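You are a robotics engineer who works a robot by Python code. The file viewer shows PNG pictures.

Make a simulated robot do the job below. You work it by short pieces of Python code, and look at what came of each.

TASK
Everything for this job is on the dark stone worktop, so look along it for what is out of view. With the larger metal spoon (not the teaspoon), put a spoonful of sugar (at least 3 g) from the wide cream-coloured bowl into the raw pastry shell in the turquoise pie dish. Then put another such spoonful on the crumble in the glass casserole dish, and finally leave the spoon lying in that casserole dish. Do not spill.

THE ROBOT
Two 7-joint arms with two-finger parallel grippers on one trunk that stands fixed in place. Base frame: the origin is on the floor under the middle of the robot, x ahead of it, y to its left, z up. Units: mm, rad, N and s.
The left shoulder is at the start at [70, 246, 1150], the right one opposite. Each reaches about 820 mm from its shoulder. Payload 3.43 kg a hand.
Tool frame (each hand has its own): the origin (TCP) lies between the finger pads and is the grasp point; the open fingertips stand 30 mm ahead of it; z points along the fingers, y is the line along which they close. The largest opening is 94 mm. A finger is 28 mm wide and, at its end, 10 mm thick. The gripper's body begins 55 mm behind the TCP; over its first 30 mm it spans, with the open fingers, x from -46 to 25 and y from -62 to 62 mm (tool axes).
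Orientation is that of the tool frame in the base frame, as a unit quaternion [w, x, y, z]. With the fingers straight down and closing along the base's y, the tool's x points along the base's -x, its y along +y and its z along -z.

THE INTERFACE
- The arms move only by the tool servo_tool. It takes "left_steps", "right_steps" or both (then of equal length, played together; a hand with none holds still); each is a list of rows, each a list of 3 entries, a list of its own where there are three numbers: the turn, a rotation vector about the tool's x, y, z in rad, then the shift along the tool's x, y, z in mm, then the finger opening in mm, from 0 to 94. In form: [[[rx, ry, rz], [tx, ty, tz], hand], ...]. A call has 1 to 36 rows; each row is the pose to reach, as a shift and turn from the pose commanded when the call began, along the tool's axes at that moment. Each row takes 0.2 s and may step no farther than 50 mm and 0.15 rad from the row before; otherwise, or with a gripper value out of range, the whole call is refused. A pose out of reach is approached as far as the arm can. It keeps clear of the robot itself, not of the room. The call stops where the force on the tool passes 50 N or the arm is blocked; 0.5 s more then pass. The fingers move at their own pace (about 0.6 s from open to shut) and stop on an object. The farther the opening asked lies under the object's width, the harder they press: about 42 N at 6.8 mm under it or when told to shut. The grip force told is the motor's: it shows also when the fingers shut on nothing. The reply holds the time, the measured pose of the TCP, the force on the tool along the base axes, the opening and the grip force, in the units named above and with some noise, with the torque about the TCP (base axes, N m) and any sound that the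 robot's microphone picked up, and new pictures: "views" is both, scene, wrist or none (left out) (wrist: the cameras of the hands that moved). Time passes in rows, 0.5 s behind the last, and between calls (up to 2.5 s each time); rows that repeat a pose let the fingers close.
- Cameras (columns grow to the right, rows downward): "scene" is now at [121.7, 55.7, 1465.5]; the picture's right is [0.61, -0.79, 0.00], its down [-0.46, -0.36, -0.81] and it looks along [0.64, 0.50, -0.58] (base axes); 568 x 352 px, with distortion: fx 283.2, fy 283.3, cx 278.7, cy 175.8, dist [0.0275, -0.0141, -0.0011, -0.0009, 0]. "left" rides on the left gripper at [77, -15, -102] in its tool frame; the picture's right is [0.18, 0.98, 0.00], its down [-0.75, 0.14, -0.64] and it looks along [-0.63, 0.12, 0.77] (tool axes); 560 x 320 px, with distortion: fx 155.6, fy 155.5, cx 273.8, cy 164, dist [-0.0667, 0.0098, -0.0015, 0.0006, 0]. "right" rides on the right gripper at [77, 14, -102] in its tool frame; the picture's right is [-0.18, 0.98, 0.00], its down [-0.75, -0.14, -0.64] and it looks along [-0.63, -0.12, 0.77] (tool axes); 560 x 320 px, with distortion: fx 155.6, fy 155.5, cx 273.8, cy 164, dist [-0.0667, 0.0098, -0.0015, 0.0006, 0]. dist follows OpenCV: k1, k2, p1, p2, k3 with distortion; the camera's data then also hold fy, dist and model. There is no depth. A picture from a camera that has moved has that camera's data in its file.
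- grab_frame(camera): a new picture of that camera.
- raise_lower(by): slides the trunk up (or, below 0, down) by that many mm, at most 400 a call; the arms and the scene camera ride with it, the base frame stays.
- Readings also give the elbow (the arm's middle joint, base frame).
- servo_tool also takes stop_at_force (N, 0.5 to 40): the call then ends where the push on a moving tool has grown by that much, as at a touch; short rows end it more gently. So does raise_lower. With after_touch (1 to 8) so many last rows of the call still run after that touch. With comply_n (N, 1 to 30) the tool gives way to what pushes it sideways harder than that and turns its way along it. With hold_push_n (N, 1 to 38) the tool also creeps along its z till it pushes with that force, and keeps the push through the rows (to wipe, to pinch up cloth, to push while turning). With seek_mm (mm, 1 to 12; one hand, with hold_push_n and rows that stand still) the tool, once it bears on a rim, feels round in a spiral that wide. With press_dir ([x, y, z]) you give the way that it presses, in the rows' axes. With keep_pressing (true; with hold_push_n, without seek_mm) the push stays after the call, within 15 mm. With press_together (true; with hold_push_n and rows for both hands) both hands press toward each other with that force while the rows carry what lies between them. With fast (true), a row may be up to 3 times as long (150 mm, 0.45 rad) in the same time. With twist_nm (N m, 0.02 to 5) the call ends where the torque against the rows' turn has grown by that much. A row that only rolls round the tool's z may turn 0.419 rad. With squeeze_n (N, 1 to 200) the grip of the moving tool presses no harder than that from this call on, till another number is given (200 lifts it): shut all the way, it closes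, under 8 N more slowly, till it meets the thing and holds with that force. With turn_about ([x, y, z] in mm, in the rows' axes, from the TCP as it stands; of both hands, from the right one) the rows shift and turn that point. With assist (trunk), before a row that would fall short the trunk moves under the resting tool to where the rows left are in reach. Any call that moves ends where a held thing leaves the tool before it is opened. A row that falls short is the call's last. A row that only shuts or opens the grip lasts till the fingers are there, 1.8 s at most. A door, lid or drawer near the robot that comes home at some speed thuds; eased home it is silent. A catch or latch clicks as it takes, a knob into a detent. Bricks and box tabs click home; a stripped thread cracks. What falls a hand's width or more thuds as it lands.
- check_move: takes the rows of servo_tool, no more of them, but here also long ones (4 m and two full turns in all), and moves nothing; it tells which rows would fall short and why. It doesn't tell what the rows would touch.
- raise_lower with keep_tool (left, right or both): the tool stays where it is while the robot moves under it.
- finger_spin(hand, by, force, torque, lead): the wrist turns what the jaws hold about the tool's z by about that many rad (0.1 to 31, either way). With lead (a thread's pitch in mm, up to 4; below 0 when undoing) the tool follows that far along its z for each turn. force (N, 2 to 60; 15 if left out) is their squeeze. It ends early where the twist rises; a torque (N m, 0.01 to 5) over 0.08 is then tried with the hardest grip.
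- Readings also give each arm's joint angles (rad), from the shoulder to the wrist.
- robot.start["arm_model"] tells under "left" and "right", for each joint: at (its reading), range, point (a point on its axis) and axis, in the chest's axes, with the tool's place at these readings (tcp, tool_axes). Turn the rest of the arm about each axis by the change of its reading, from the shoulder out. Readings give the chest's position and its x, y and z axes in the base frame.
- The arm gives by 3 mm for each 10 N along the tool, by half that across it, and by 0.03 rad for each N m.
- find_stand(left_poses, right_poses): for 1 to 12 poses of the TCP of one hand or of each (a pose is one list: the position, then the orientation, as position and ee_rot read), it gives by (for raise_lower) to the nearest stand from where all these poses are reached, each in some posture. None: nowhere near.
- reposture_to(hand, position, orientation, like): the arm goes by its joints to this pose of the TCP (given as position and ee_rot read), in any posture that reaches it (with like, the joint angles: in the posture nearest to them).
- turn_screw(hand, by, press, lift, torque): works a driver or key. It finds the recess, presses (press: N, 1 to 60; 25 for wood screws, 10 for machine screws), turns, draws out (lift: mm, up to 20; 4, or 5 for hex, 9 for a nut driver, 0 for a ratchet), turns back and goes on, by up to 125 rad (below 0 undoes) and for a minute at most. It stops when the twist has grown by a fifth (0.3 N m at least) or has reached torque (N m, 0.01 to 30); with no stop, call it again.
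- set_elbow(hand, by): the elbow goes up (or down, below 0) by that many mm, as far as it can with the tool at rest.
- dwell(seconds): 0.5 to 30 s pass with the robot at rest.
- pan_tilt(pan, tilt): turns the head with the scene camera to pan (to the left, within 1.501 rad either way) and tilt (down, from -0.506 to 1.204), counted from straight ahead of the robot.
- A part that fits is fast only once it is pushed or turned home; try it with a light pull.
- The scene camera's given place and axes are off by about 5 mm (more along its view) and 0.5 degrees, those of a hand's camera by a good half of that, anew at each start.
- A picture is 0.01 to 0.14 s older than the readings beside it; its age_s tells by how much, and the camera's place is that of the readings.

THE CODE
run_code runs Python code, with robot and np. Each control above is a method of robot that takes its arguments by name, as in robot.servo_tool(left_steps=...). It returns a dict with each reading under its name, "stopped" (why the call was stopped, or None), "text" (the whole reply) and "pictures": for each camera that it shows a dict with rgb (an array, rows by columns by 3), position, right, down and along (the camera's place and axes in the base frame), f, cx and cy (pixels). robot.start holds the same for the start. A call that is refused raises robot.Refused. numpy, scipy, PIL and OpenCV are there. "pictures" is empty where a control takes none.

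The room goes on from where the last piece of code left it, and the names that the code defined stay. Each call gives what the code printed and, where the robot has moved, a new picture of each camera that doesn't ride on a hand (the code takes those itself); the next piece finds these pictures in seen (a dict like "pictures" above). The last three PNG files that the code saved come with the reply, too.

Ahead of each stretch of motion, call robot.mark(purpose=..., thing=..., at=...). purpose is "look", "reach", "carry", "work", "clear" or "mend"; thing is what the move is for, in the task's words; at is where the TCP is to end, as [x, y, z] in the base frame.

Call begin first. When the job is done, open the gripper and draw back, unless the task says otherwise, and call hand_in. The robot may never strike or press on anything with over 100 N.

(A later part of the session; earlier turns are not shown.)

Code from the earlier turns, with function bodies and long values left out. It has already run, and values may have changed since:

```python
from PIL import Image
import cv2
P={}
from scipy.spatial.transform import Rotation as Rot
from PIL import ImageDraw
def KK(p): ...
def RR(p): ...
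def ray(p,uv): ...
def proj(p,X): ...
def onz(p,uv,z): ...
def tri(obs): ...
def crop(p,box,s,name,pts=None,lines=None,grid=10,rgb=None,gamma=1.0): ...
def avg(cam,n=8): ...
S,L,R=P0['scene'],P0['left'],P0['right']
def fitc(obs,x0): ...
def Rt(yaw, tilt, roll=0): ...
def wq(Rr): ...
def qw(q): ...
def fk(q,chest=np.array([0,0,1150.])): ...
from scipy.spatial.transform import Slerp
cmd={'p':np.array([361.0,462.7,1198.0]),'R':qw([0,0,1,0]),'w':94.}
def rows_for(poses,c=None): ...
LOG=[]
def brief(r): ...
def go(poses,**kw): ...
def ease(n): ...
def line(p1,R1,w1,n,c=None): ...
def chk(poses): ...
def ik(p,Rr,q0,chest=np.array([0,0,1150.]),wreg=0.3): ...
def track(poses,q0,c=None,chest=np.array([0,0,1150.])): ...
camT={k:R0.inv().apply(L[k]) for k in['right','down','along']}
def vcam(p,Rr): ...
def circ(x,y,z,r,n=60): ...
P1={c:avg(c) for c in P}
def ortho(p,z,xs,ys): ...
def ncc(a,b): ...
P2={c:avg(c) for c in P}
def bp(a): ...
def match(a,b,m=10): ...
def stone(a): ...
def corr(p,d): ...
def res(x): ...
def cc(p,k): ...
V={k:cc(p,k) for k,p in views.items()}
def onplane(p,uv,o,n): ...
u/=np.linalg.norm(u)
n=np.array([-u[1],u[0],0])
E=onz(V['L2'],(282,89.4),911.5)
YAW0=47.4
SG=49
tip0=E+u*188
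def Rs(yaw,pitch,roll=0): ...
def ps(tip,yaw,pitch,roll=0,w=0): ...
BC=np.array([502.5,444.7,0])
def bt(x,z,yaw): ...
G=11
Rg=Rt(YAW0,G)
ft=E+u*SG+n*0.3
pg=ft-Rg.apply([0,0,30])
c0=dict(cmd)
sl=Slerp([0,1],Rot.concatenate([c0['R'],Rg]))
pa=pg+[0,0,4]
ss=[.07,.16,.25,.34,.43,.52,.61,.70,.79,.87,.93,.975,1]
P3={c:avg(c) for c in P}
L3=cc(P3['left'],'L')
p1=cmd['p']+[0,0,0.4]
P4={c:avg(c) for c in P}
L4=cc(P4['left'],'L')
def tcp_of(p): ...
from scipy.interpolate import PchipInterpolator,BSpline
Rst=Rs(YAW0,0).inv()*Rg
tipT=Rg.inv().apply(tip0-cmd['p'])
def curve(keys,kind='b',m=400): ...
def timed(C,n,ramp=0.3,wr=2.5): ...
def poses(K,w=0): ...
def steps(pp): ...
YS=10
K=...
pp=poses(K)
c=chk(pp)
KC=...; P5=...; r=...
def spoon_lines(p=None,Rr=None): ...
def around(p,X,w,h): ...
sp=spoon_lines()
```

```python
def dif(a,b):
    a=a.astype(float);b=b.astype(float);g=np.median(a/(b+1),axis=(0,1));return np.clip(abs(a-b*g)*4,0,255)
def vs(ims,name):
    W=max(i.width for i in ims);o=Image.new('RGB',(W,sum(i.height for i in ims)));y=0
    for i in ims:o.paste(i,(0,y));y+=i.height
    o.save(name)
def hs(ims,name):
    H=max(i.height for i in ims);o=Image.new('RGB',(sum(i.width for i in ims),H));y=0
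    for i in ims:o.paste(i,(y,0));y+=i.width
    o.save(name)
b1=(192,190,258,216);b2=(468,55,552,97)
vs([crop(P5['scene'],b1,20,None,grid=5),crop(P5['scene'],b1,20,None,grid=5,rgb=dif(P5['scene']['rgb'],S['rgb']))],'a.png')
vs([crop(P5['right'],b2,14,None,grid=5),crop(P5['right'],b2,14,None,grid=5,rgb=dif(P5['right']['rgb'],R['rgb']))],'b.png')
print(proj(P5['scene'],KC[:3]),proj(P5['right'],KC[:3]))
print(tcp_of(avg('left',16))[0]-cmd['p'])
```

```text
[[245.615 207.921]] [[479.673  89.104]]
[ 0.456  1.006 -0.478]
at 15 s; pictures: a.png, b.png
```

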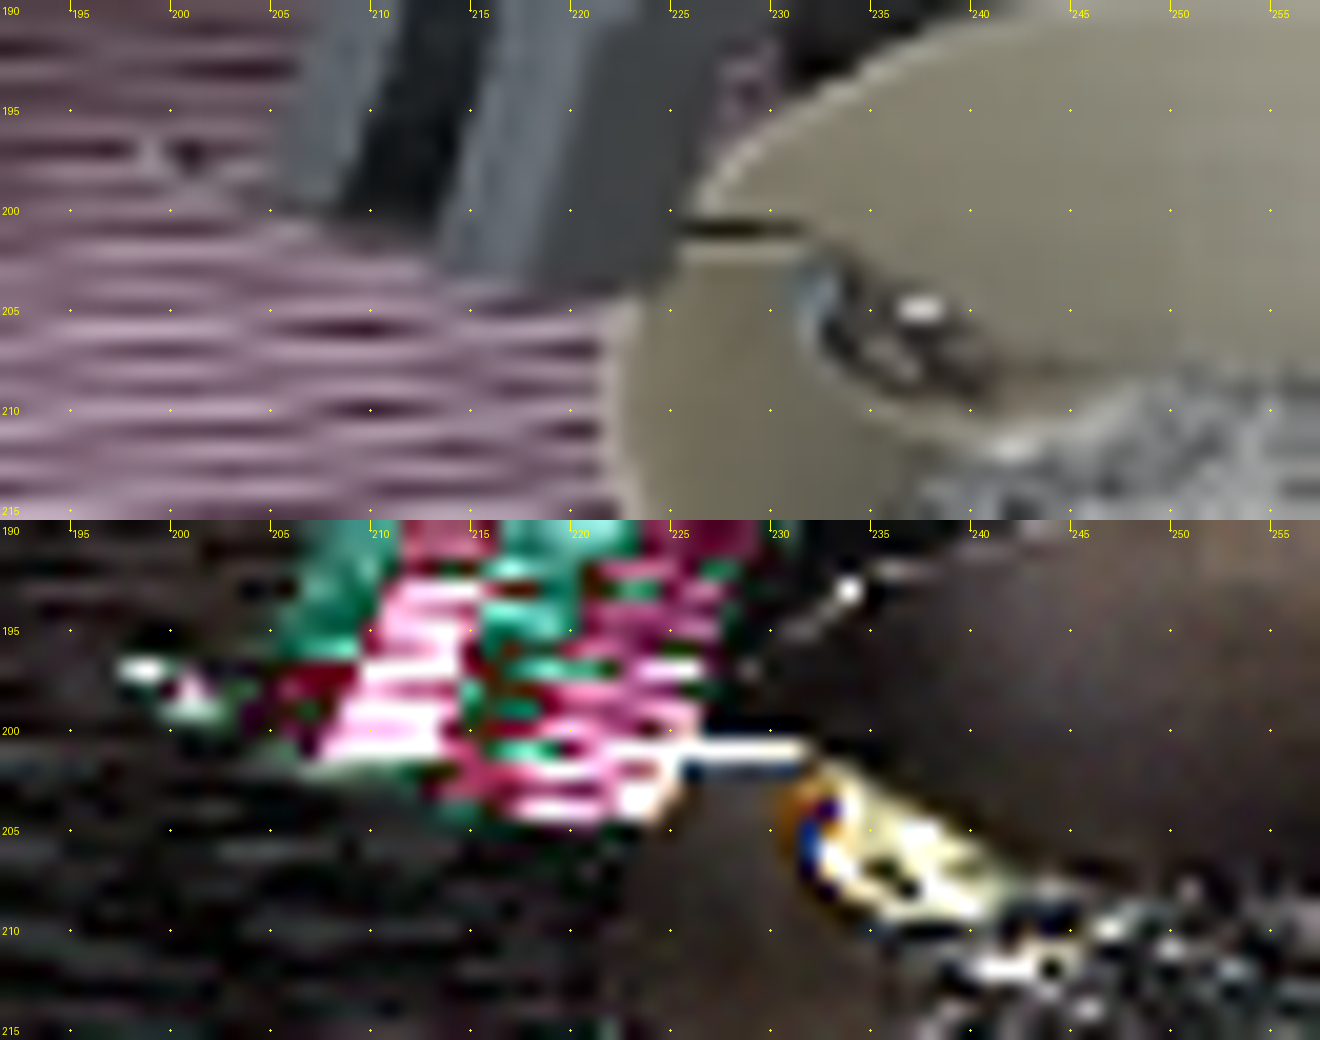

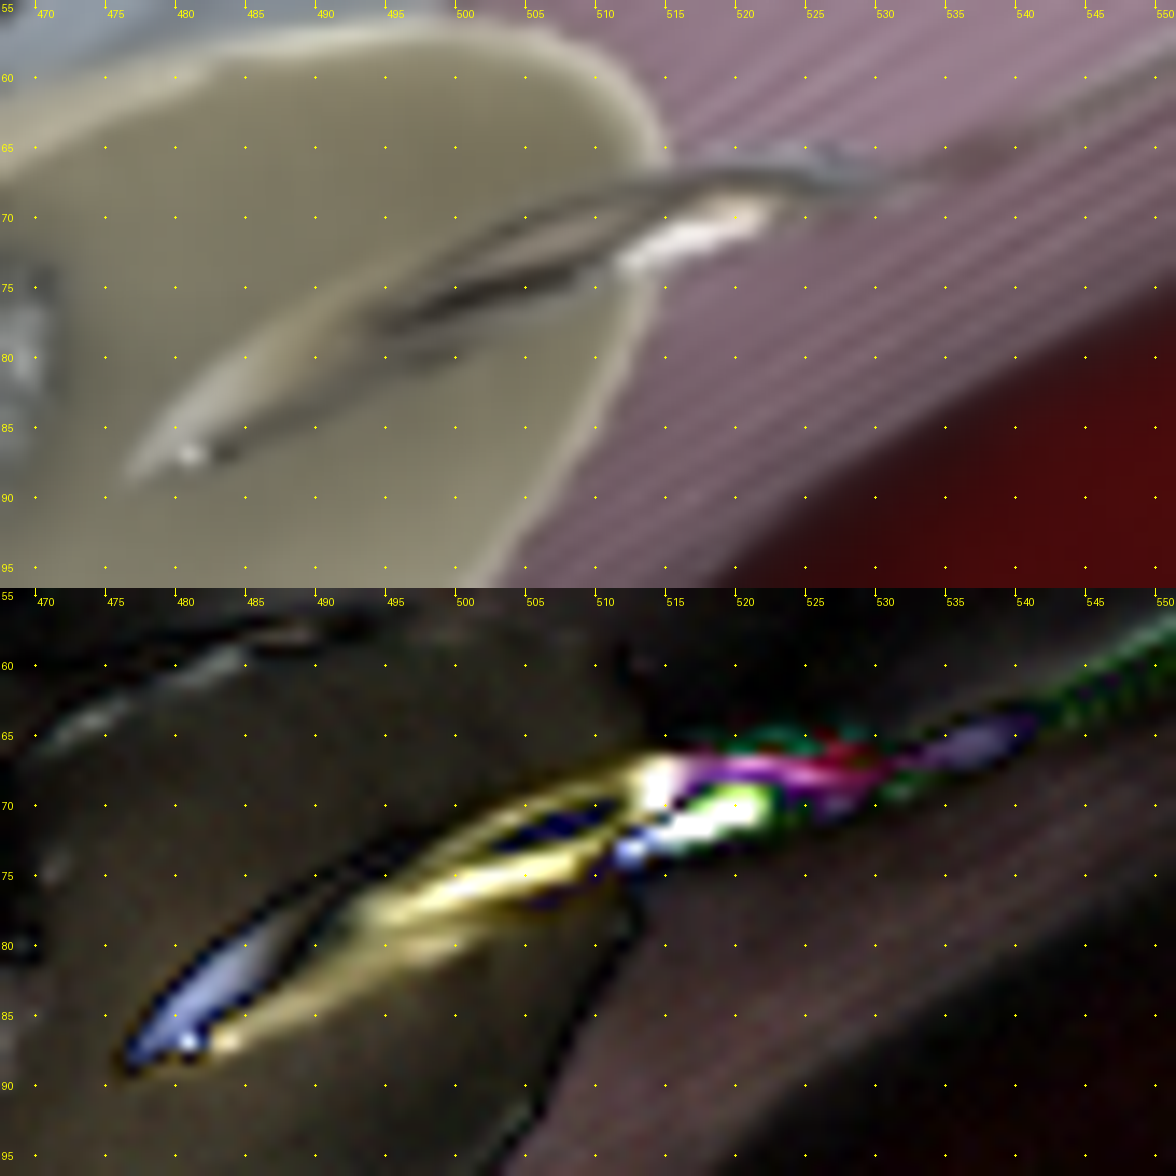

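```python
def spoon_pts():
    o=[]
    for rho in np.r_[np.linspace(0,.9,7),.95,1]:
        a=np.linspace(0,2*np.pi,25);k=.75
        z=-15.5*(np.sqrt(1-k*rho**2)-np.sqrt(1-k))/(1-np.sqrt(1-k))-0.8
        o.append(np.c_[-31.5+31.5*rho*np.cos(a),19*rho*np.sin(a)*(1-.12*rho*np.cos(a)),1.5-1.5*rho*np.cos(a)+z])
    s=np.arange(0,126,2.);z=np.interp(s,[0,10,28,45,56,92,107,125],[911.5,911.5,912.6,915.2,917.1,922.9,926.9,928])-924.5-3
    z[(s>33)&(s<65)]=-15
    for y in(-5,5): o.append(np.c_[s-188,np.full(len(s),y),z])
    return np.vstack(o)
SP=spoon_pts();NB=9*25
def world(k): return Rs(*k[3:]).apply(SP)+k[:3]
aa=np.linspace(0,np.pi/2,200);prof=np.vstack([np.c_[71.7*np.sin(aa),979-62.5*np.cos(aa)],[[72.5,980.3],[73.5,980.6],[74.5,980.3],[75.3,979]]])
def clear(k):
    W=world(np.array(k));rz=np.c_[np.linalg.norm(W[:,:2]-BC[:2],axis=1),W[:,2]]
    d=np.linalg.norm(rz[:,None]-prof[None],axis=2).min(1)
    bad=(rz[:,1]<979)&((rz[:,0]/71.7)**2+((rz[:,1]-979)/62.5)**2>1)&(rz[:,0]<76);d[bad]*=-1
    return d[:NB].min().round(1),d[NB:].min().round(1)
W=world(KC)
vs([crop(P5['scene'],b1,18,None,grid=0,pts=proj(P5['scene'],W[:NB])),crop(P5['right'],b2,14,None,grid=0,pts=proj(P5['right'],W[:NB]))],'a.png')
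def kk(x,z,p,y=None): y=YS if y is None else y;return [*bt(x,z,y),y,p,0]
scoop=[kk(-25,960,54),kk(-24,935,59),kk(-19,924.5,58),kk(-8,920.8,53),kk(5,920.2,47),kk(20,922.3,40.5),kk(35,927.8,33.5),kk(48,936.8,26.5),kk(57,947.5,20.5),kk(62,962,14),kk(60,980,7.5),kk(53,998,1.5),kk(45,1014,-4)]
K=timed(curve([KC]+scoop,'p'),36,ramp=.12,wr=2)
for k in K: print(k.round(1),clear(k))
pp=poses(K);steps(pp);c=chk(pp)
```

```text
[477.9 440.4 994.6  10.   48.1   0. ] (np.float64(30.7), np.float64(62.2))
[477.9 440.4 992.3  10.   48.4   0. ] (np.float64(29.1), np.float64(60.2))
[477.9 440.4 987.1  10.   49.3   0. ] (np.float64(25.7), np.float64(55.7))
[477.9 440.4 979.6  10.   50.5   0. ] (np.float64(21.4), np.float64(49.3))
[477.9 440.4 971.4  10.   51.9   0. ] (np.float64(17.6), np.float64(42.5))
[477.9 440.4 963.2  10.   53.4   0. ] (np.float64(14.4), np.float64(35.8))
[477.9 440.4 955.1  10.   55.1   0. ] (np.float64(12.6), np.float64(29.7))
[478.1 440.4 947.4  10.   57.1   0. ] (np.float64(12.3), np.float64(24.8))
[478.5 440.5 939.3  10.   58.7   0. ] (np.float64(13.1), np.float64(20.5))
[479.9 440.7 930.8  10.   58.8   0. ] (np.float64(7.9), np.float64(16.8))
[484.6 441.5 924.   10.   57.8   0. ] (np.float64(3.7), np.float64(15.4))
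[490.6 442.6 921.5  10.   55.    0. ] (np.float64(3.0), np.float64(14.0))
[496.8 443.7 920.6  10.   52.    0. ] (np.float64(3.0), np.float64(12.8))
[503.1 444.8 920.3  10.   49.    0. ] (np.float64(3.0), np.float64(11.4))
[509.5 445.9 920.3  10.   46.1   0. ] (np.float64(2.8), np.float64(10.4))
[516.  447.1 921.1  10.   43.2   0. ] (np.float64(2.9), np.float64(9.9))
[522.4 448.2 922.3  10.   40.4   0. ] (np.float64(2.8), np.float64(9.2))
[528.6 449.3 924.2  10.   37.5   0. ] (np.float64(2.6), np.float64(8.3))
[534.6 450.4 926.7  10.   34.7   0. ] (np.float64(2.6), np.float64(5.8))
[540.3 451.4 929.6  10.   31.8   0. ] (np.float64(2.6), np.float64(2.0))
[545.7 452.3 933.3  10.   28.9   0. ] (np.float64(2.8), np.float64(0.4))
[550.6 453.2 937.6  10.   26.    0. ] (np.float64(3.0), np.float64(0.5))
[555.1 454.  942.4  10.   23.2   0. ] (np.float64(3.2), np.float64(0.5))
[558.8 454.6 947.8  10.   20.3   0. ] (np.float64(3.9), np.float64(0.5))
[561.6 455.1 953.8  10.   17.5   0. ] (np.float64(4.7), np.float64(0.2))
[563.5 455.4 960.2  10.   14.7   0. ] (np.float64(6.0), np.float64(0.3))
[563.3 455.4 967.1  10.   12.    0. ] (np.float64(8.3), np.float64(0.1))
[562.5 455.3 974.2  10.    9.5   0. ] (np.float64(10.5), np.float64(1.0))
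[561.3 455.1 981.3  10.    7.1   0. ] (np.float64(12.2), np.float64(2.0))
[559.  454.7 988.3  10.    4.7   0. ] (np.float64(16.7), np.float64(3.4))
[556.  454.1 995.1  10.    2.5   0. ] (np.float64(23.0), np.float64(5.1))
[ 553.   453.6 1001.9   10.     0.2    0. ] (np.float64(29.5), np.float64(6.7))
[ 550.   453.1 1007.9   10.    -1.9    0. ] (np.float64(35.6), np.float64(8.4))
[ 547.9  452.7 1011.9   10.    -3.3    0. ] (np.float64(39.7), np.float64(9.9))
[ 547.   452.5 1013.7   10.    -3.9    0. ] (np.float64(41.6), np.float64(10.5))
[ 546.8  452.5 1014.    10.    -4.     0. ] (np.float64(41.9), np.float64(10.6))
max step 8.5 0.05236743876469048
every row is in reach
at 15 s; pictures: scene, a.png
```

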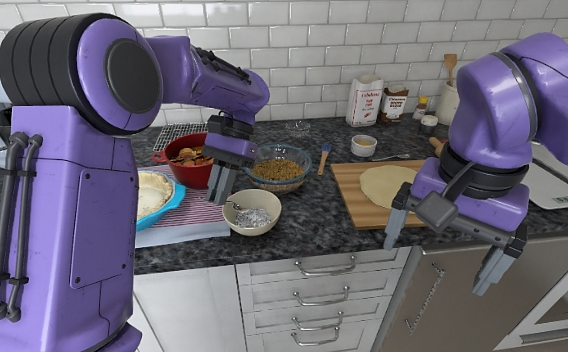

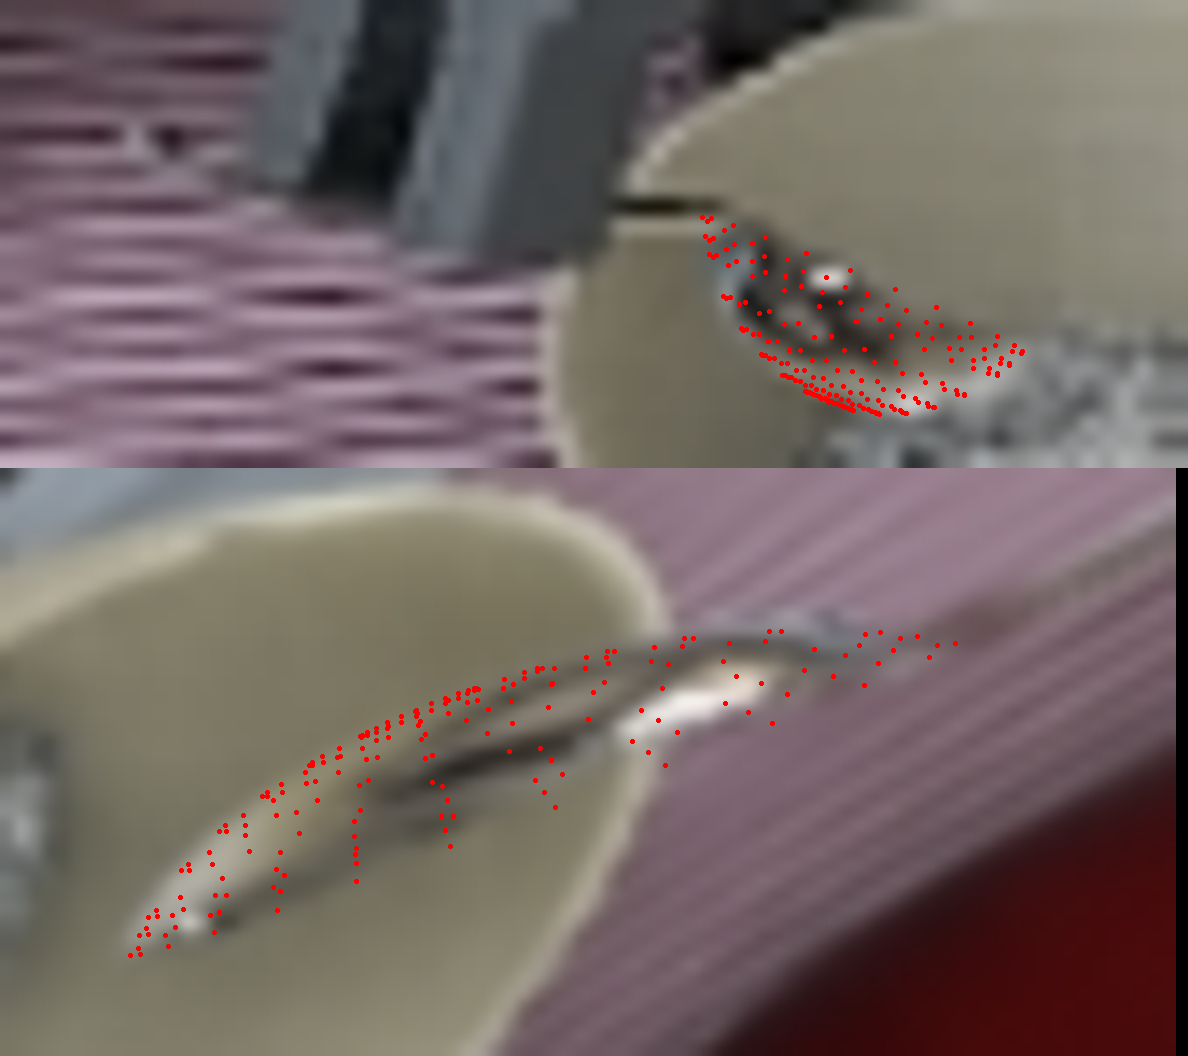

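```python
scoop=[kk(-25,960,54),kk(-24,935,58),kk(-19,924.5,57),kk(-8,920.8,52),kk(5,920.2,46),kk(20,922.3,40),kk(35,927.8,34.3),kk(48,936.8,28.6),kk(57,947.5,22.8),kk(62,962,16),kk(60,980,9),kk(53,998,2),kk(45,1014,-4)]
K=timed(curve([KC]+scoop,'p'),36,ramp=.12,wr=2)
print(np.array([clear(k) for k in K]).T)
pp=poses(K)
robot.mark(purpose='work',thing='scoop sugar from the wide cream-coloured bowl',at=pp[-1][0].round().tolist())
r=go(pp,stop_at_force=5)
def cur():
    Rr=cmd['R']*Rst.inv();return np.r_[cmd['p']+cmd['R'].apply(tipT),Rr.as_euler('ZYX',degrees=True)]
KC=cur();print(KC)
P6={c:cc(avg(c),c) for c in P}
sp=spoon_lines()
crop(P6['scene'],(205,160,305,240),12,'a.png',pts=proj(P6['scene'],sp[0][::3]),grid=0)
crop(P6['left'],(195,25,375,195),6,'b.png',gamma=.75)
crop(P6['right'],(415,45,545,150),10,'c.png',pts=proj(P6['right'],sp[0][::3]),grid=0)
```

```text
[[30.7 29.1 25.9 21.7 17.8 14.5 12.5 12.  12.5  7.5  3.5  2.8  2.9  2.9  2.8  2.8  2.7  2.6  2.6  2.7  2.9  3.1  3.4  4.3  5.1  6.7  9.  11.  12.8
  17.6 23.6 29.9 35.8 39.8 41.6 41.9]
 [62.2 60.3 56.  49.7 42.8 36.1 29.7 24.2 19.4 15.5 14.  12.6 11.2  9.8  8.8  8.5  8.3  8.4  5.8  3.6  4.2  4.7  5.   4.8  4.6  4.4  4.5  5.   5.5
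   5.9  6.5  7.5  8.8 10.  10.5 10.6]]
stopped None | t 22.7
  left_position [403.7, 426.8, 1021.1]
  left_ee_rot [0.13, -0.086, 0.988, 0.01]
  left_wrist_force [1.0, 0.5, -1.1]
  left_ft_torque [-0.01, 0.06, 0.01]
  left_gripper_width 10.0
  left_finger_force 40.5
  left_joint angles [2.965, 0.072, -0.546, 2.203, 0.408, -0.604, -0.422]
  left_elbow [143.3, 282.7, 1427.3]
  chest position [-0.0, 0.5, 1150.4]
  + left joints allow a turn about the tool's z of [2.443, -2.967]
  err [ 0.293 -0.678 -0.062] [-0.003 -0.    -0.001]
[ 546.816  452.514 1014.      10.      -4.      -0.   ]
at 23 s; pictures: scene, a.png, b.png, c.png
```

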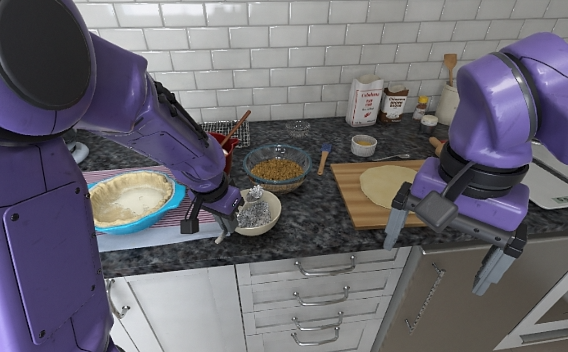

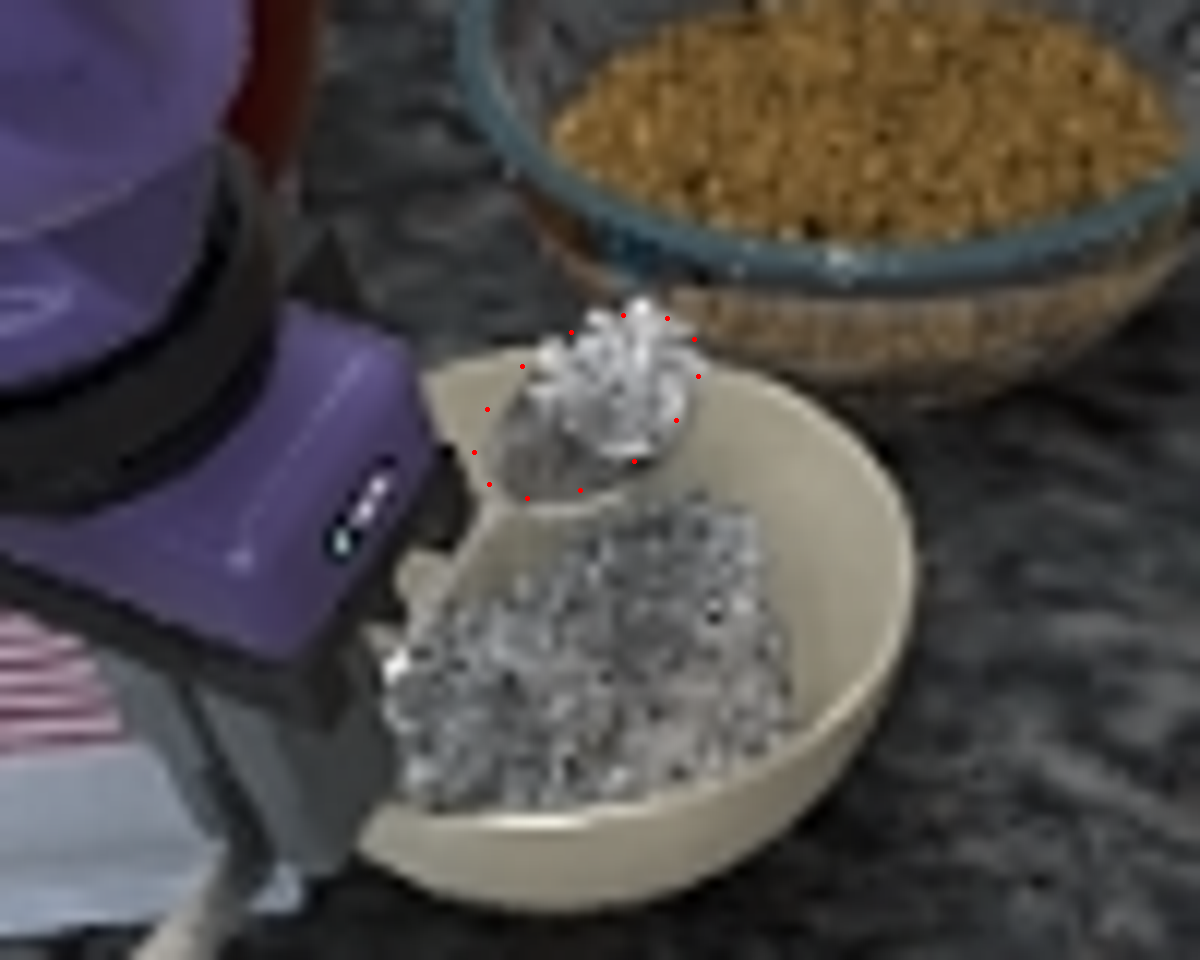

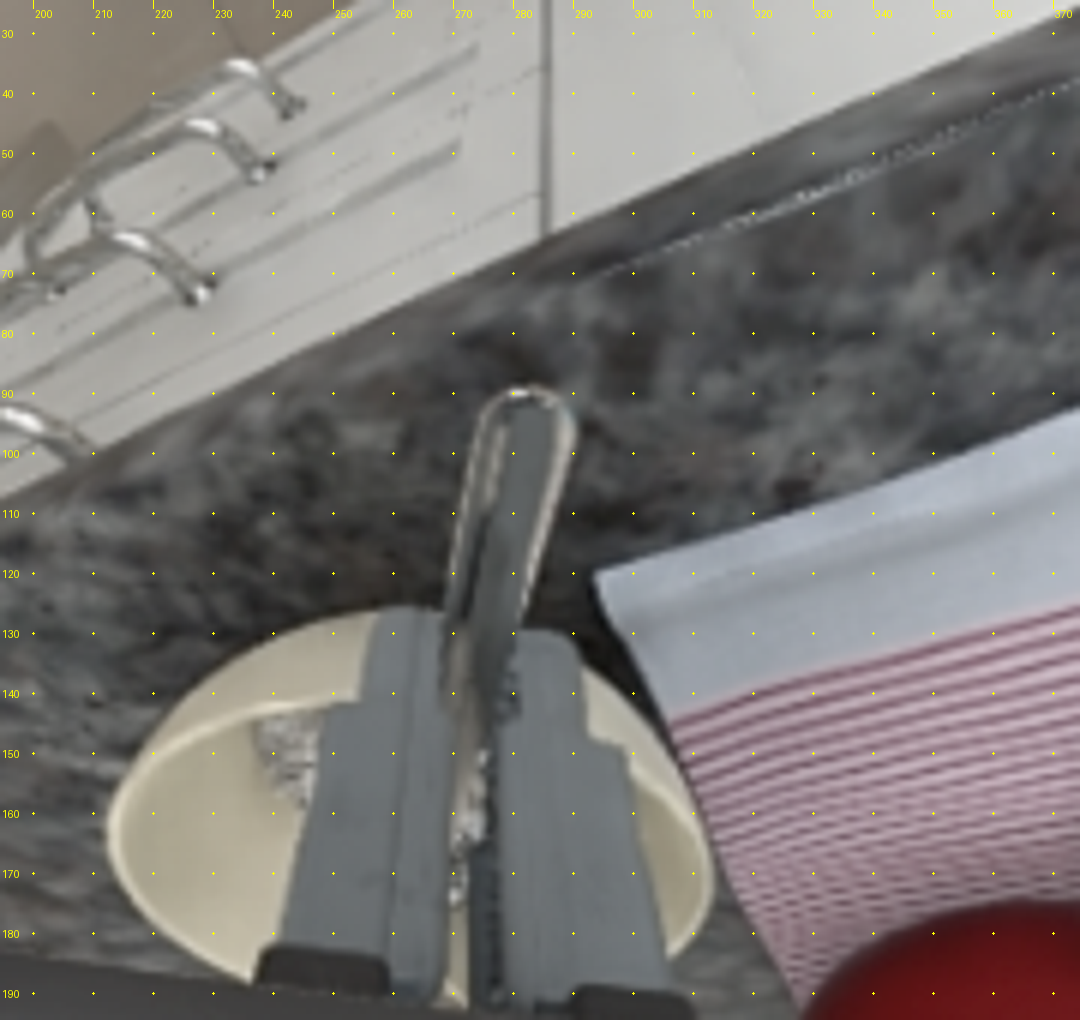

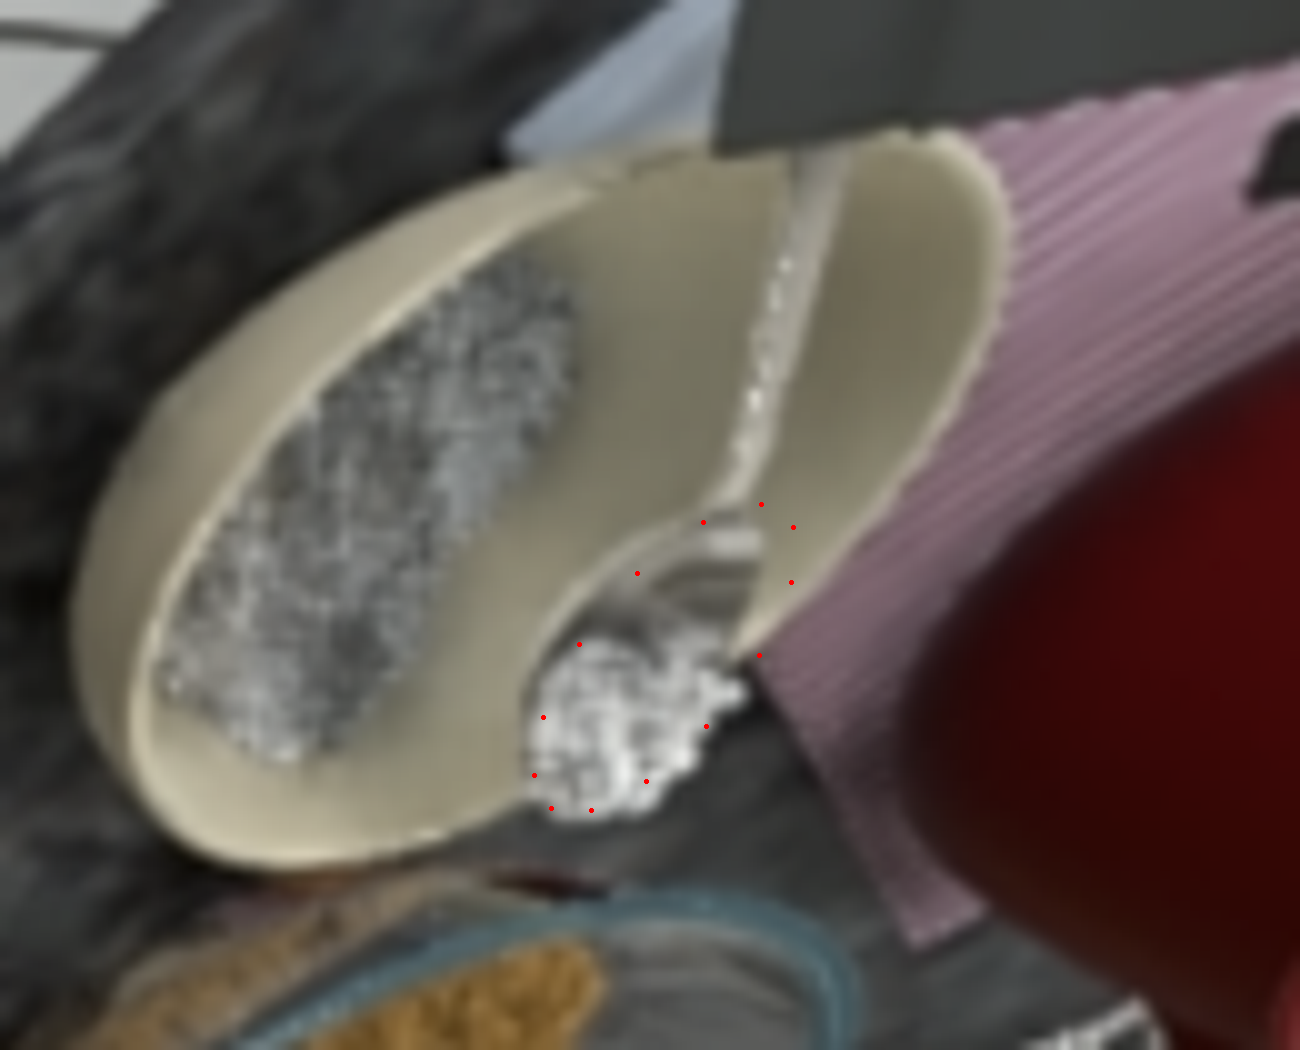

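```python
def ortho_s(p,k,h,xs,ys):
    X,Y=np.meshgrid(xs,ys);W=Rs(*k[3:]).apply(np.c_[X.ravel(),Y.ravel(),np.full(X.size,h)])+k[:3]
    uv=proj(p,W).astype(np.float32);return cv2.remap(p['rgb'],uv[:,0].reshape(X.shape),uv[:,1].reshape(X.shape),cv2.INTER_CUBIC)
def heap_fig(PP,k,name):
    xs=np.arange(-75,20,.2);ys=np.arange(35,-35,-.2);rowsI=[]
    for h in(-12,-4,4):
        ims=[]
        for c in('scene','right'):
            o=ortho_s(PP[c],k,h,xs,ys).copy();cv2.ellipse(o,(int((75-31.5)*5),175),(int(31.5*5),95),0,0,360,(255,0,0),1);cv2.putText(o,f'{c} h={h}',(5,20),0,.6,(255,255,0));ims.append(o)
        rowsI.append(np.hstack(ims))
    Image.fromarray(np.vstack(rowsI)).save(name)
heap_fig(P6,KC,'a.png')
def vol(xb,top,slope=30,th=2):
    X,Y=np.meshgrid(np.arange(-63,0,.5),np.arange(-19,19,.5));rho=np.hypot((X+31.5)/31.5,Y/18.5);k=.75
    zi=-15.5*(np.sqrt(np.maximum(0,1-k*rho**2))-.5)/.5-X/21-.8+th
    edge=(1-rho)*18.5*np.tan(np.radians(35))-X/21+1
    zt=np.minimum(np.minimum(top,edge),-9+(X-xb)*np.tan(np.radians(slope)))
    return (np.maximum(0,zt-zi)*(rho<1)).sum()*.25/1000
for xb in(-42,-48,-54): print(xb,[round(vol(xb,t),1) for t in(0,3,7)])
S2=cc(P2['scene'],'S')
crop(S2,(60,160,195,245),10,'b.png')
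print('pie rim',fitc([(V['S'],[(144,170.5),(164,174),(174.5,183),(172,197),(160,208),(137,220.5),(120,224.5),(120,173.5)]),(V['L'],[(348,125),(358,144),(380,149.5),(420,137),(450,112),(465,85),(465,57),(440,42),(410,44),(380,63),(353,100)])],[330,720,950,110]))
print('pie mark',tri([(V['S'],(140,197.5)),(V['L'],(389.7,114.3))]))
crop(S2,(145,100,260,195),10,'c.png')
```

```text
-42 [np.float64(7.0), np.float64(8.7), np.float64(9.4)]
-48 [np.float64(8.4), np.float64(10.8), np.float64(12.0)]
-54 [np.float64(9.6), np.float64(12.6), np.float64(14.5)]
pie rim (array([341.124, 754.59 , 965.614, 120.779]), array([-5.4, -2.1,  3.7,  4.2, -1. , -2.1, -5. , -3. ,  3.1,  3.3, -2.3, -2.1,  4.4,  4.7,  2.5, -2.4,  0.4, -0.9, -0.1]))
pie mark (array([375.396, 769.931, 924.94 ]), [array([-0.2,  0. ]), array([-0.2,  0.1])])
at 23 s; pictures: a.png, b.png, c.png
```

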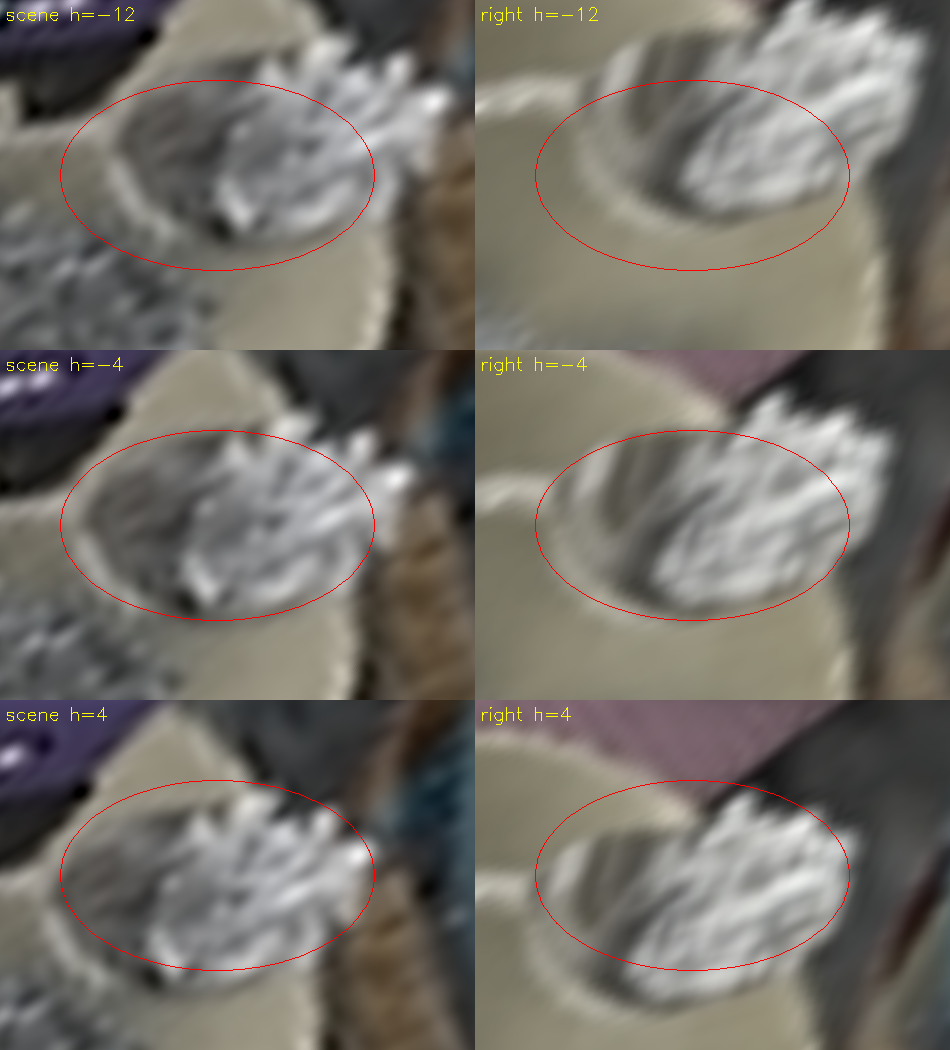

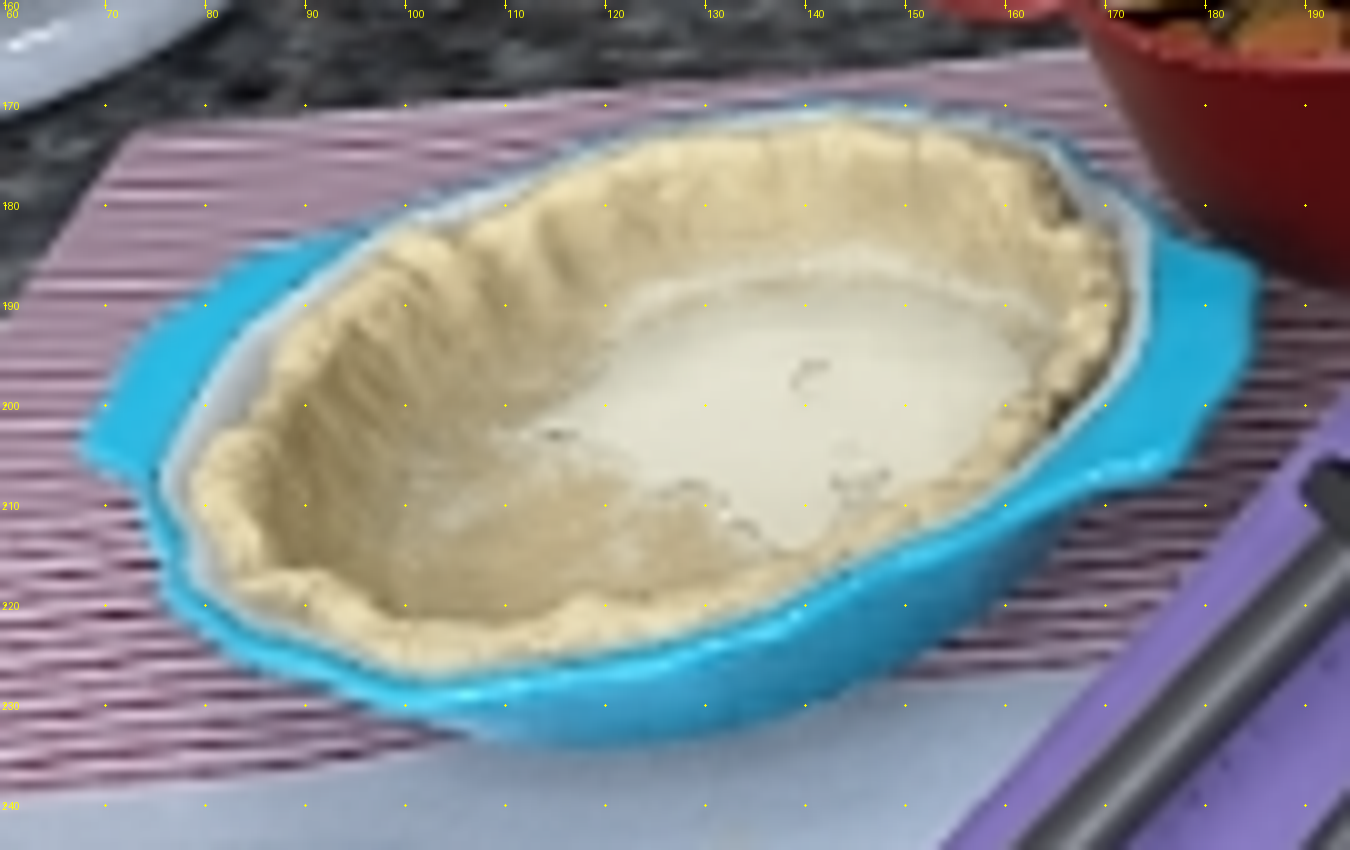

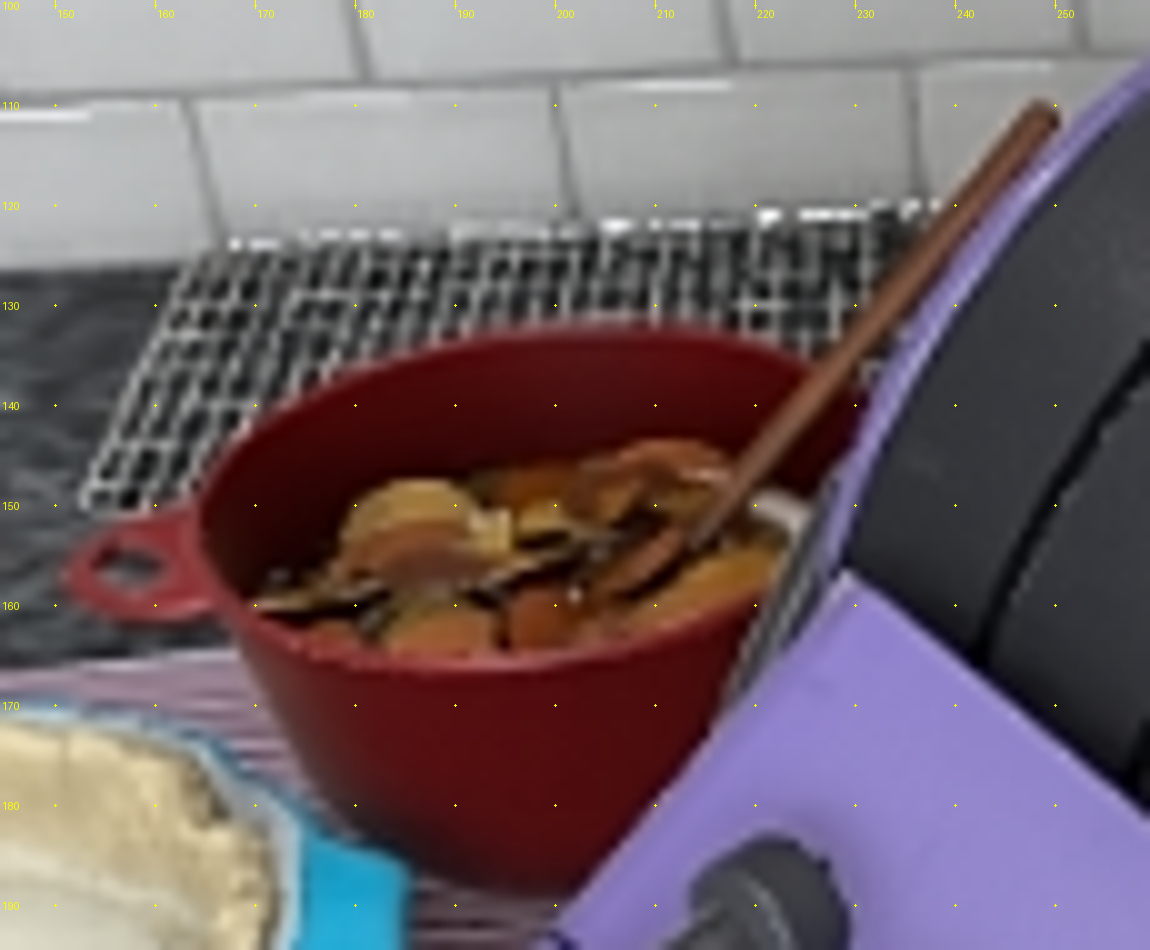

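```python
import time,os
print(os.cpu_count())
for xb in(-24,-28,-32,-36): print(xb,[(s,round(float(vol(xb,5,s)),1)) for s in(28,35,45)])
P6={c:cc(avg(c,24),c) for c in P}
def sharp(a,s=1.0,k=1.0):
    a=a.astype(np.float32);return a+k*(a-cv2.GaussianBlur(a,(0,0),s))
hs([crop(P6['scene'],(238,178,272,212),22,None,grid=5),crop(P6['right'],(460,90,500,132),18,None,grid=5,rgb=sharp(P6['right']['rgb']))],'a.png')
```

```text
2
-24 [(28, 1.9), (35, 2.6), (45, 3.5)]
-28 [(28, 3.2), (35, 4.1), (45, 5.2)]
-32 [(28, 4.7), (35, 5.8), (45, 7.0)]
-36 [(28, 6.3), (35, 7.6), (45, 8.8)]
at 23 s; pictures: a.png
```

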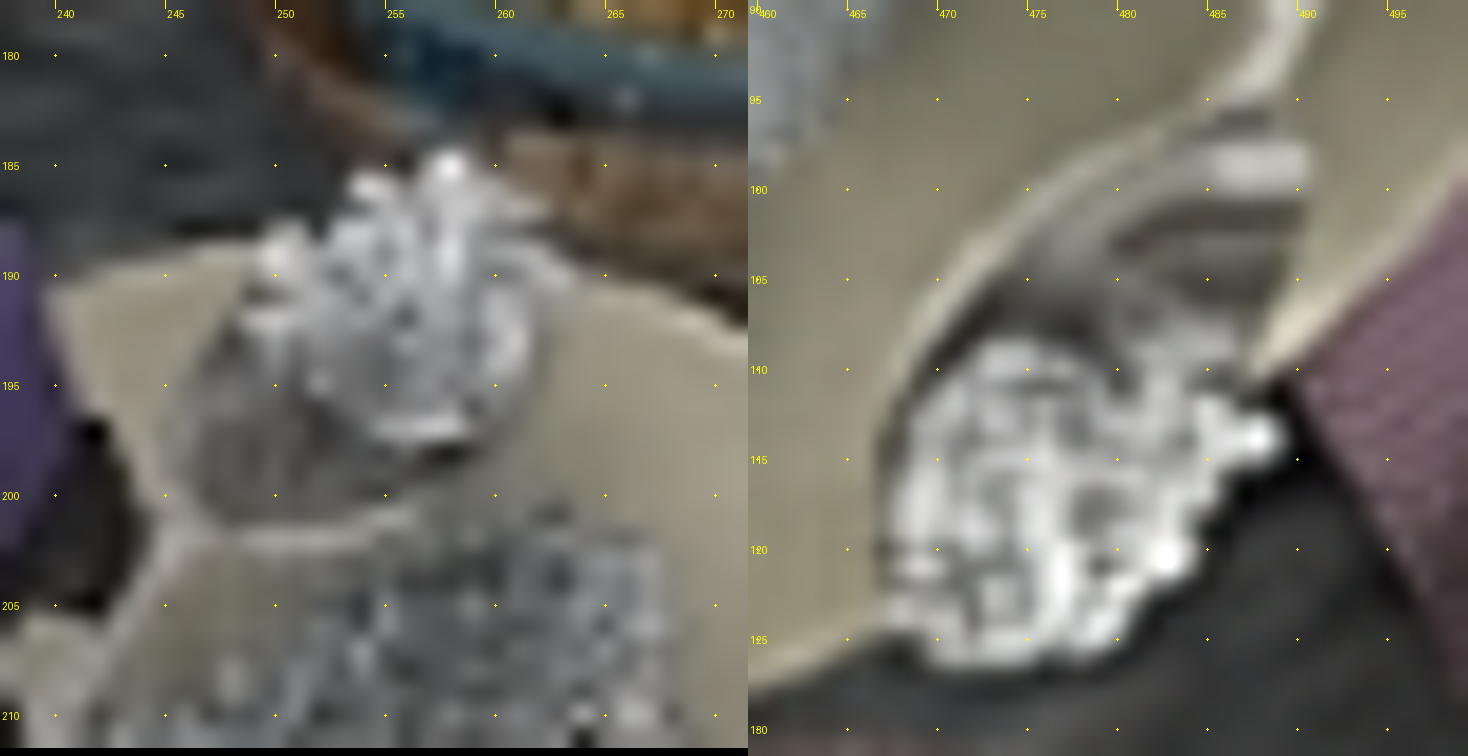

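```python
from scipy.spatial import cKDTree
def make_sdf(depth=14.):
    rho,a=np.meshgrid(np.sqrt(np.linspace(0,1,140)),np.linspace(0,2*np.pi,500));rho=rho.ravel();a=a.ravel()
    z=-depth*(np.sqrt(1-.75*rho**2)-.5)/.5-1
    Q=np.c_[-31.5+31*rho*np.cos(a),18.3*rho*np.sin(a)*(1-.1*rho*np.cos(a)),1.5-1.5*rho*np.cos(a)+z]
    o=np.array([-70,-26,-22.]);h=.6;sh=(130,88,54)
    Gd=np.stack(np.meshgrid(*[np.arange(s) for s in sh],indexing='ij'),-1).reshape(-1,3)*h+o
    d,i=cKDTree(Q).query(Gd,distance_upper_bound=6);ok=np.isfinite(d);N=np.zeros_like(Gd);N[ok]=(Gd[ok]-Q[i[ok]])/np.maximum(d[ok],1e-6)[:,None];d[~ok]=6
    return o,h,sh,d,N
SDF=make_sdf()
dot=lambda a,b:np.einsum('ij,ij->i',a,b)
def dem(X,rad,path,T,mu=.4,mus=.5,mub=.5,dz=0,dt=5e-4,sdf=None):
    # bowl frame: x along heading; path rows (x,y,z,yaw,pitch,roll) at 0.2 s
    o,h,sh,SD,SN=sdf or SDF;X=X.copy();Vv=np.zeros_like(X);N=len(X);kn=5e5;cn=250;kt=3e5
    key=np.zeros(0,int);Sg=np.zeros((0,3));Sb=np.zeros((N,3));Ss=np.zeros((N,3));Xl=X+9
    ns=int(T/dt)
    if path is not None:
        tt=np.arange(ns+1)*dt;PK=np.array([np.interp(tt,np.arange(len(path))*.2,path[:,i]) for i in range(6)]).T;RM=Rot.from_euler('ZYX',PK[:,3:],degrees=True).as_matrix()
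    def con(ov,nn,vr,Sx,m):
        vn=dot(vr,nn);fn=np.maximum(0,kn*ov-cn*vn)*(ov>0);vt=vr-vn[:,None]*nn
        Sx=Sx+vt*dt;Sx-=dot(Sx,nn)[:,None]*nn;ft=-kt*Sx-80*vt;sc=np.minimum(1,m*fn/(np.sqrt(dot(ft,ft))+1e-9))[:,None]
        return fn[:,None]*nn+ft*sc,Sx*sc
    ax=np.array([71.7,71.7,62.5+dz])
    for s in range(ns):
        if s%4==0 and abs(X-Xl).max()>.35:
            pr=cKDTree(X).query_pairs(2*rad.max()+.5,output_type='ndarray');I,J=pr.T;kp=np.linalg.norm(X[I]-X[J],axis=1)<rad[I]+rad[J]+.5;I=I[kp];J=J[kp]
            k2=I*N+J;od=np.argsort(k2);I=I[od];J=J[od];k2=k2[od];S2_=np.zeros((len(I),3))
            if len(key):
                ix=np.minimum(np.searchsorted(key,k2),len(key)-1);m=key[ix]==k2;S2_[m]=Sg[ix[m]]
            key=k2;Sg=S2_;Xl=X.copy();RS=rad[I]+rad[J]
        D=X.take(I,0)-X.take(J,0);d=np.sqrt(dot(D,D));f,Sg=con(RS-d,D/d[:,None],Vv.take(I,0)-Vv.take(J,0),Sg,mu)
        F=np.stack([np.bincount(I,f[:,c],N)-np.bincount(J,f[:,c],N) for c in range(3)],1).astype(float);F[:,2]-=9810
        q=(X-[0,0,979])/ax;q[:,2]=np.minimum(q[:,2],0);fq=np.sqrt(dot(q,q))+1e-9;g=q/ax/fq[:,None];gn=np.sqrt(dot(g,g))+1e-12
        f,Sb=con(rad-(1-fq)/gn,-g/gn[:,None],Vv,Sb,mub);F+=f
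        if path is not None:
            Y=(X-PK[s,:3])@RM[s];ix=np.rint((Y-o)/h).astype(int);m=np.flatnonzero(((ix>=0)&(ix<sh)).all(1))
            if len(m):
                ix=ix[m];li=(ix[:,0]*sh[1]+ix[:,1])*sh[2]+ix[:,2];nn=SN[li];d=SD[li]+dot(nn,Y[m]-(ix*h+o))
                vw=(Y[m]@RM[s+1].T+PK[s+1,:3]-X[m])/dt
                f,Ss[m]=con(2*(rad[m]+.9-d),nn@RM[s].T,Vv[m]-vw,Ss[m],mus);F[m]+=f
        Vv+=F*dt;Vv*=1-3*dt;X+=Vv*dt
    return X
rng=np.random.default_rng(0)
def fill(dm):
    g=np.stack(np.meshgrid(*[np.arange(-50,50,dm*1.1)]*2,np.arange(918,960,dm*1.1)),-1).reshape(-1,3);g+=rng.uniform(-.3,.3,g.shape)
    g=g[(np.linalg.norm((g-[0,0,979])/[69,69,60],axis=1)<1)&(np.hypot(g[:,0],g[:,1])<52)];rad=dm/2*rng.uniform(.9,1.1,len(g))
    X=dem(g,rad,None,.7,mu=.1,mub=.1);m=X[:,2]<934-dm*.25;return dem(X[m],rad[m],None,.2),rad[m]
t=time.time();X0,rad=fill(3.8);gv=(4/3*np.pi*rad**3).mean()/.58/1000;print(len(X0),len(X0)*gv,time.time()-t)
def tobowl(K):
    K=np.array(K);return np.c_[Rs(-YS,0).apply(K[:,:3]-BC),K[:,3]-YS,K[:,4:]]
K1=tobowl(K)
t=time.time();X1=dem(X0,rad,K1[7:],5.8);on=X1[:,2]>985;print(on.sum()*gv,time.time()-t)
```

```text
1448 72.65026611661608 3.7215590476989746
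8.67990057884985 14.332544326782227
at 23 s; pictures: none, as the robot has not moved
```

```python
def toworld(X): return Rs(YS,0).apply(X)+BC
def rend(p,box,s,X,rad,k):
    im=crop(p,box,s,None,grid=0,rgb=p['rgb']*0.5);d=ImageDraw.Draw(im);W=toworld(X)
    T=lambda uv:(uv-box[:2]+.5)*s
    rim=T(proj(p,world(k)[8*25:9*25]));uv=T(proj(p,W));dist=np.linalg.norm(W-p['position'],axis=1);rr=rad*p['f']*s/((W-p['position'])@p['along'])
    on=X[:,2]>985
    for grp in(~on,on):
        if grp is on: d.polygon([tuple(a) for a in rim],fill=(70,70,70))
        for i in np.flatnonzero(grp)[np.argsort(-dist[grp])]: d.ellipse([*(uv[i]-rr[i]),*(uv[i]+rr[i])],fill=(200,200,200) if on[i] else (140,140,150),outline=(90,90,90))
    return im
bx=(228,178,278,232);ims=[crop(P6['scene'],bx,9,None,grid=0),rend(P6['scene'],bx,9,X1,rad,KC)];RES={}
for prm in [dict(mu=.8,mus=.9,mub=.9),dict(mu=.8,mus=.9,mub=.9,dz=3),dict(mu=1.2,mus=1.3,mub=1.2,dz=2),dict(mu=.45,mus=1.,mub=1.,dz=3)]:
    X=dem(X0,rad,K1[7:],5.8,**prm);print(prm,(X[:,2]>985).sum()*gv);ims.append(rend(P6['scene'],bx,9,X,rad,KC));RES[str(prm)]=X
Image.fromarray(np.vstack([np.hstack(ims[:3]),np.hstack(ims[3:])])).save('a.png')
```

```text
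{'mu': 0.8, 'mus': 0.9, 'mub': 0.9} 11.489579378939975
{'mu': 0.8, 'mus': 0.9, 'mub': 0.9, 'dz': 3} 8.07782655025911
{'mu': 1.2, 'mus': 1.3, 'mub': 1.2, 'dz': 2} 8.529382071702164
{'mu': 0.45, 'mus': 1.0, 'mub': 1.0, 'dz': 3} 5.017283571589508
at 23 s; pictures: a.png
```

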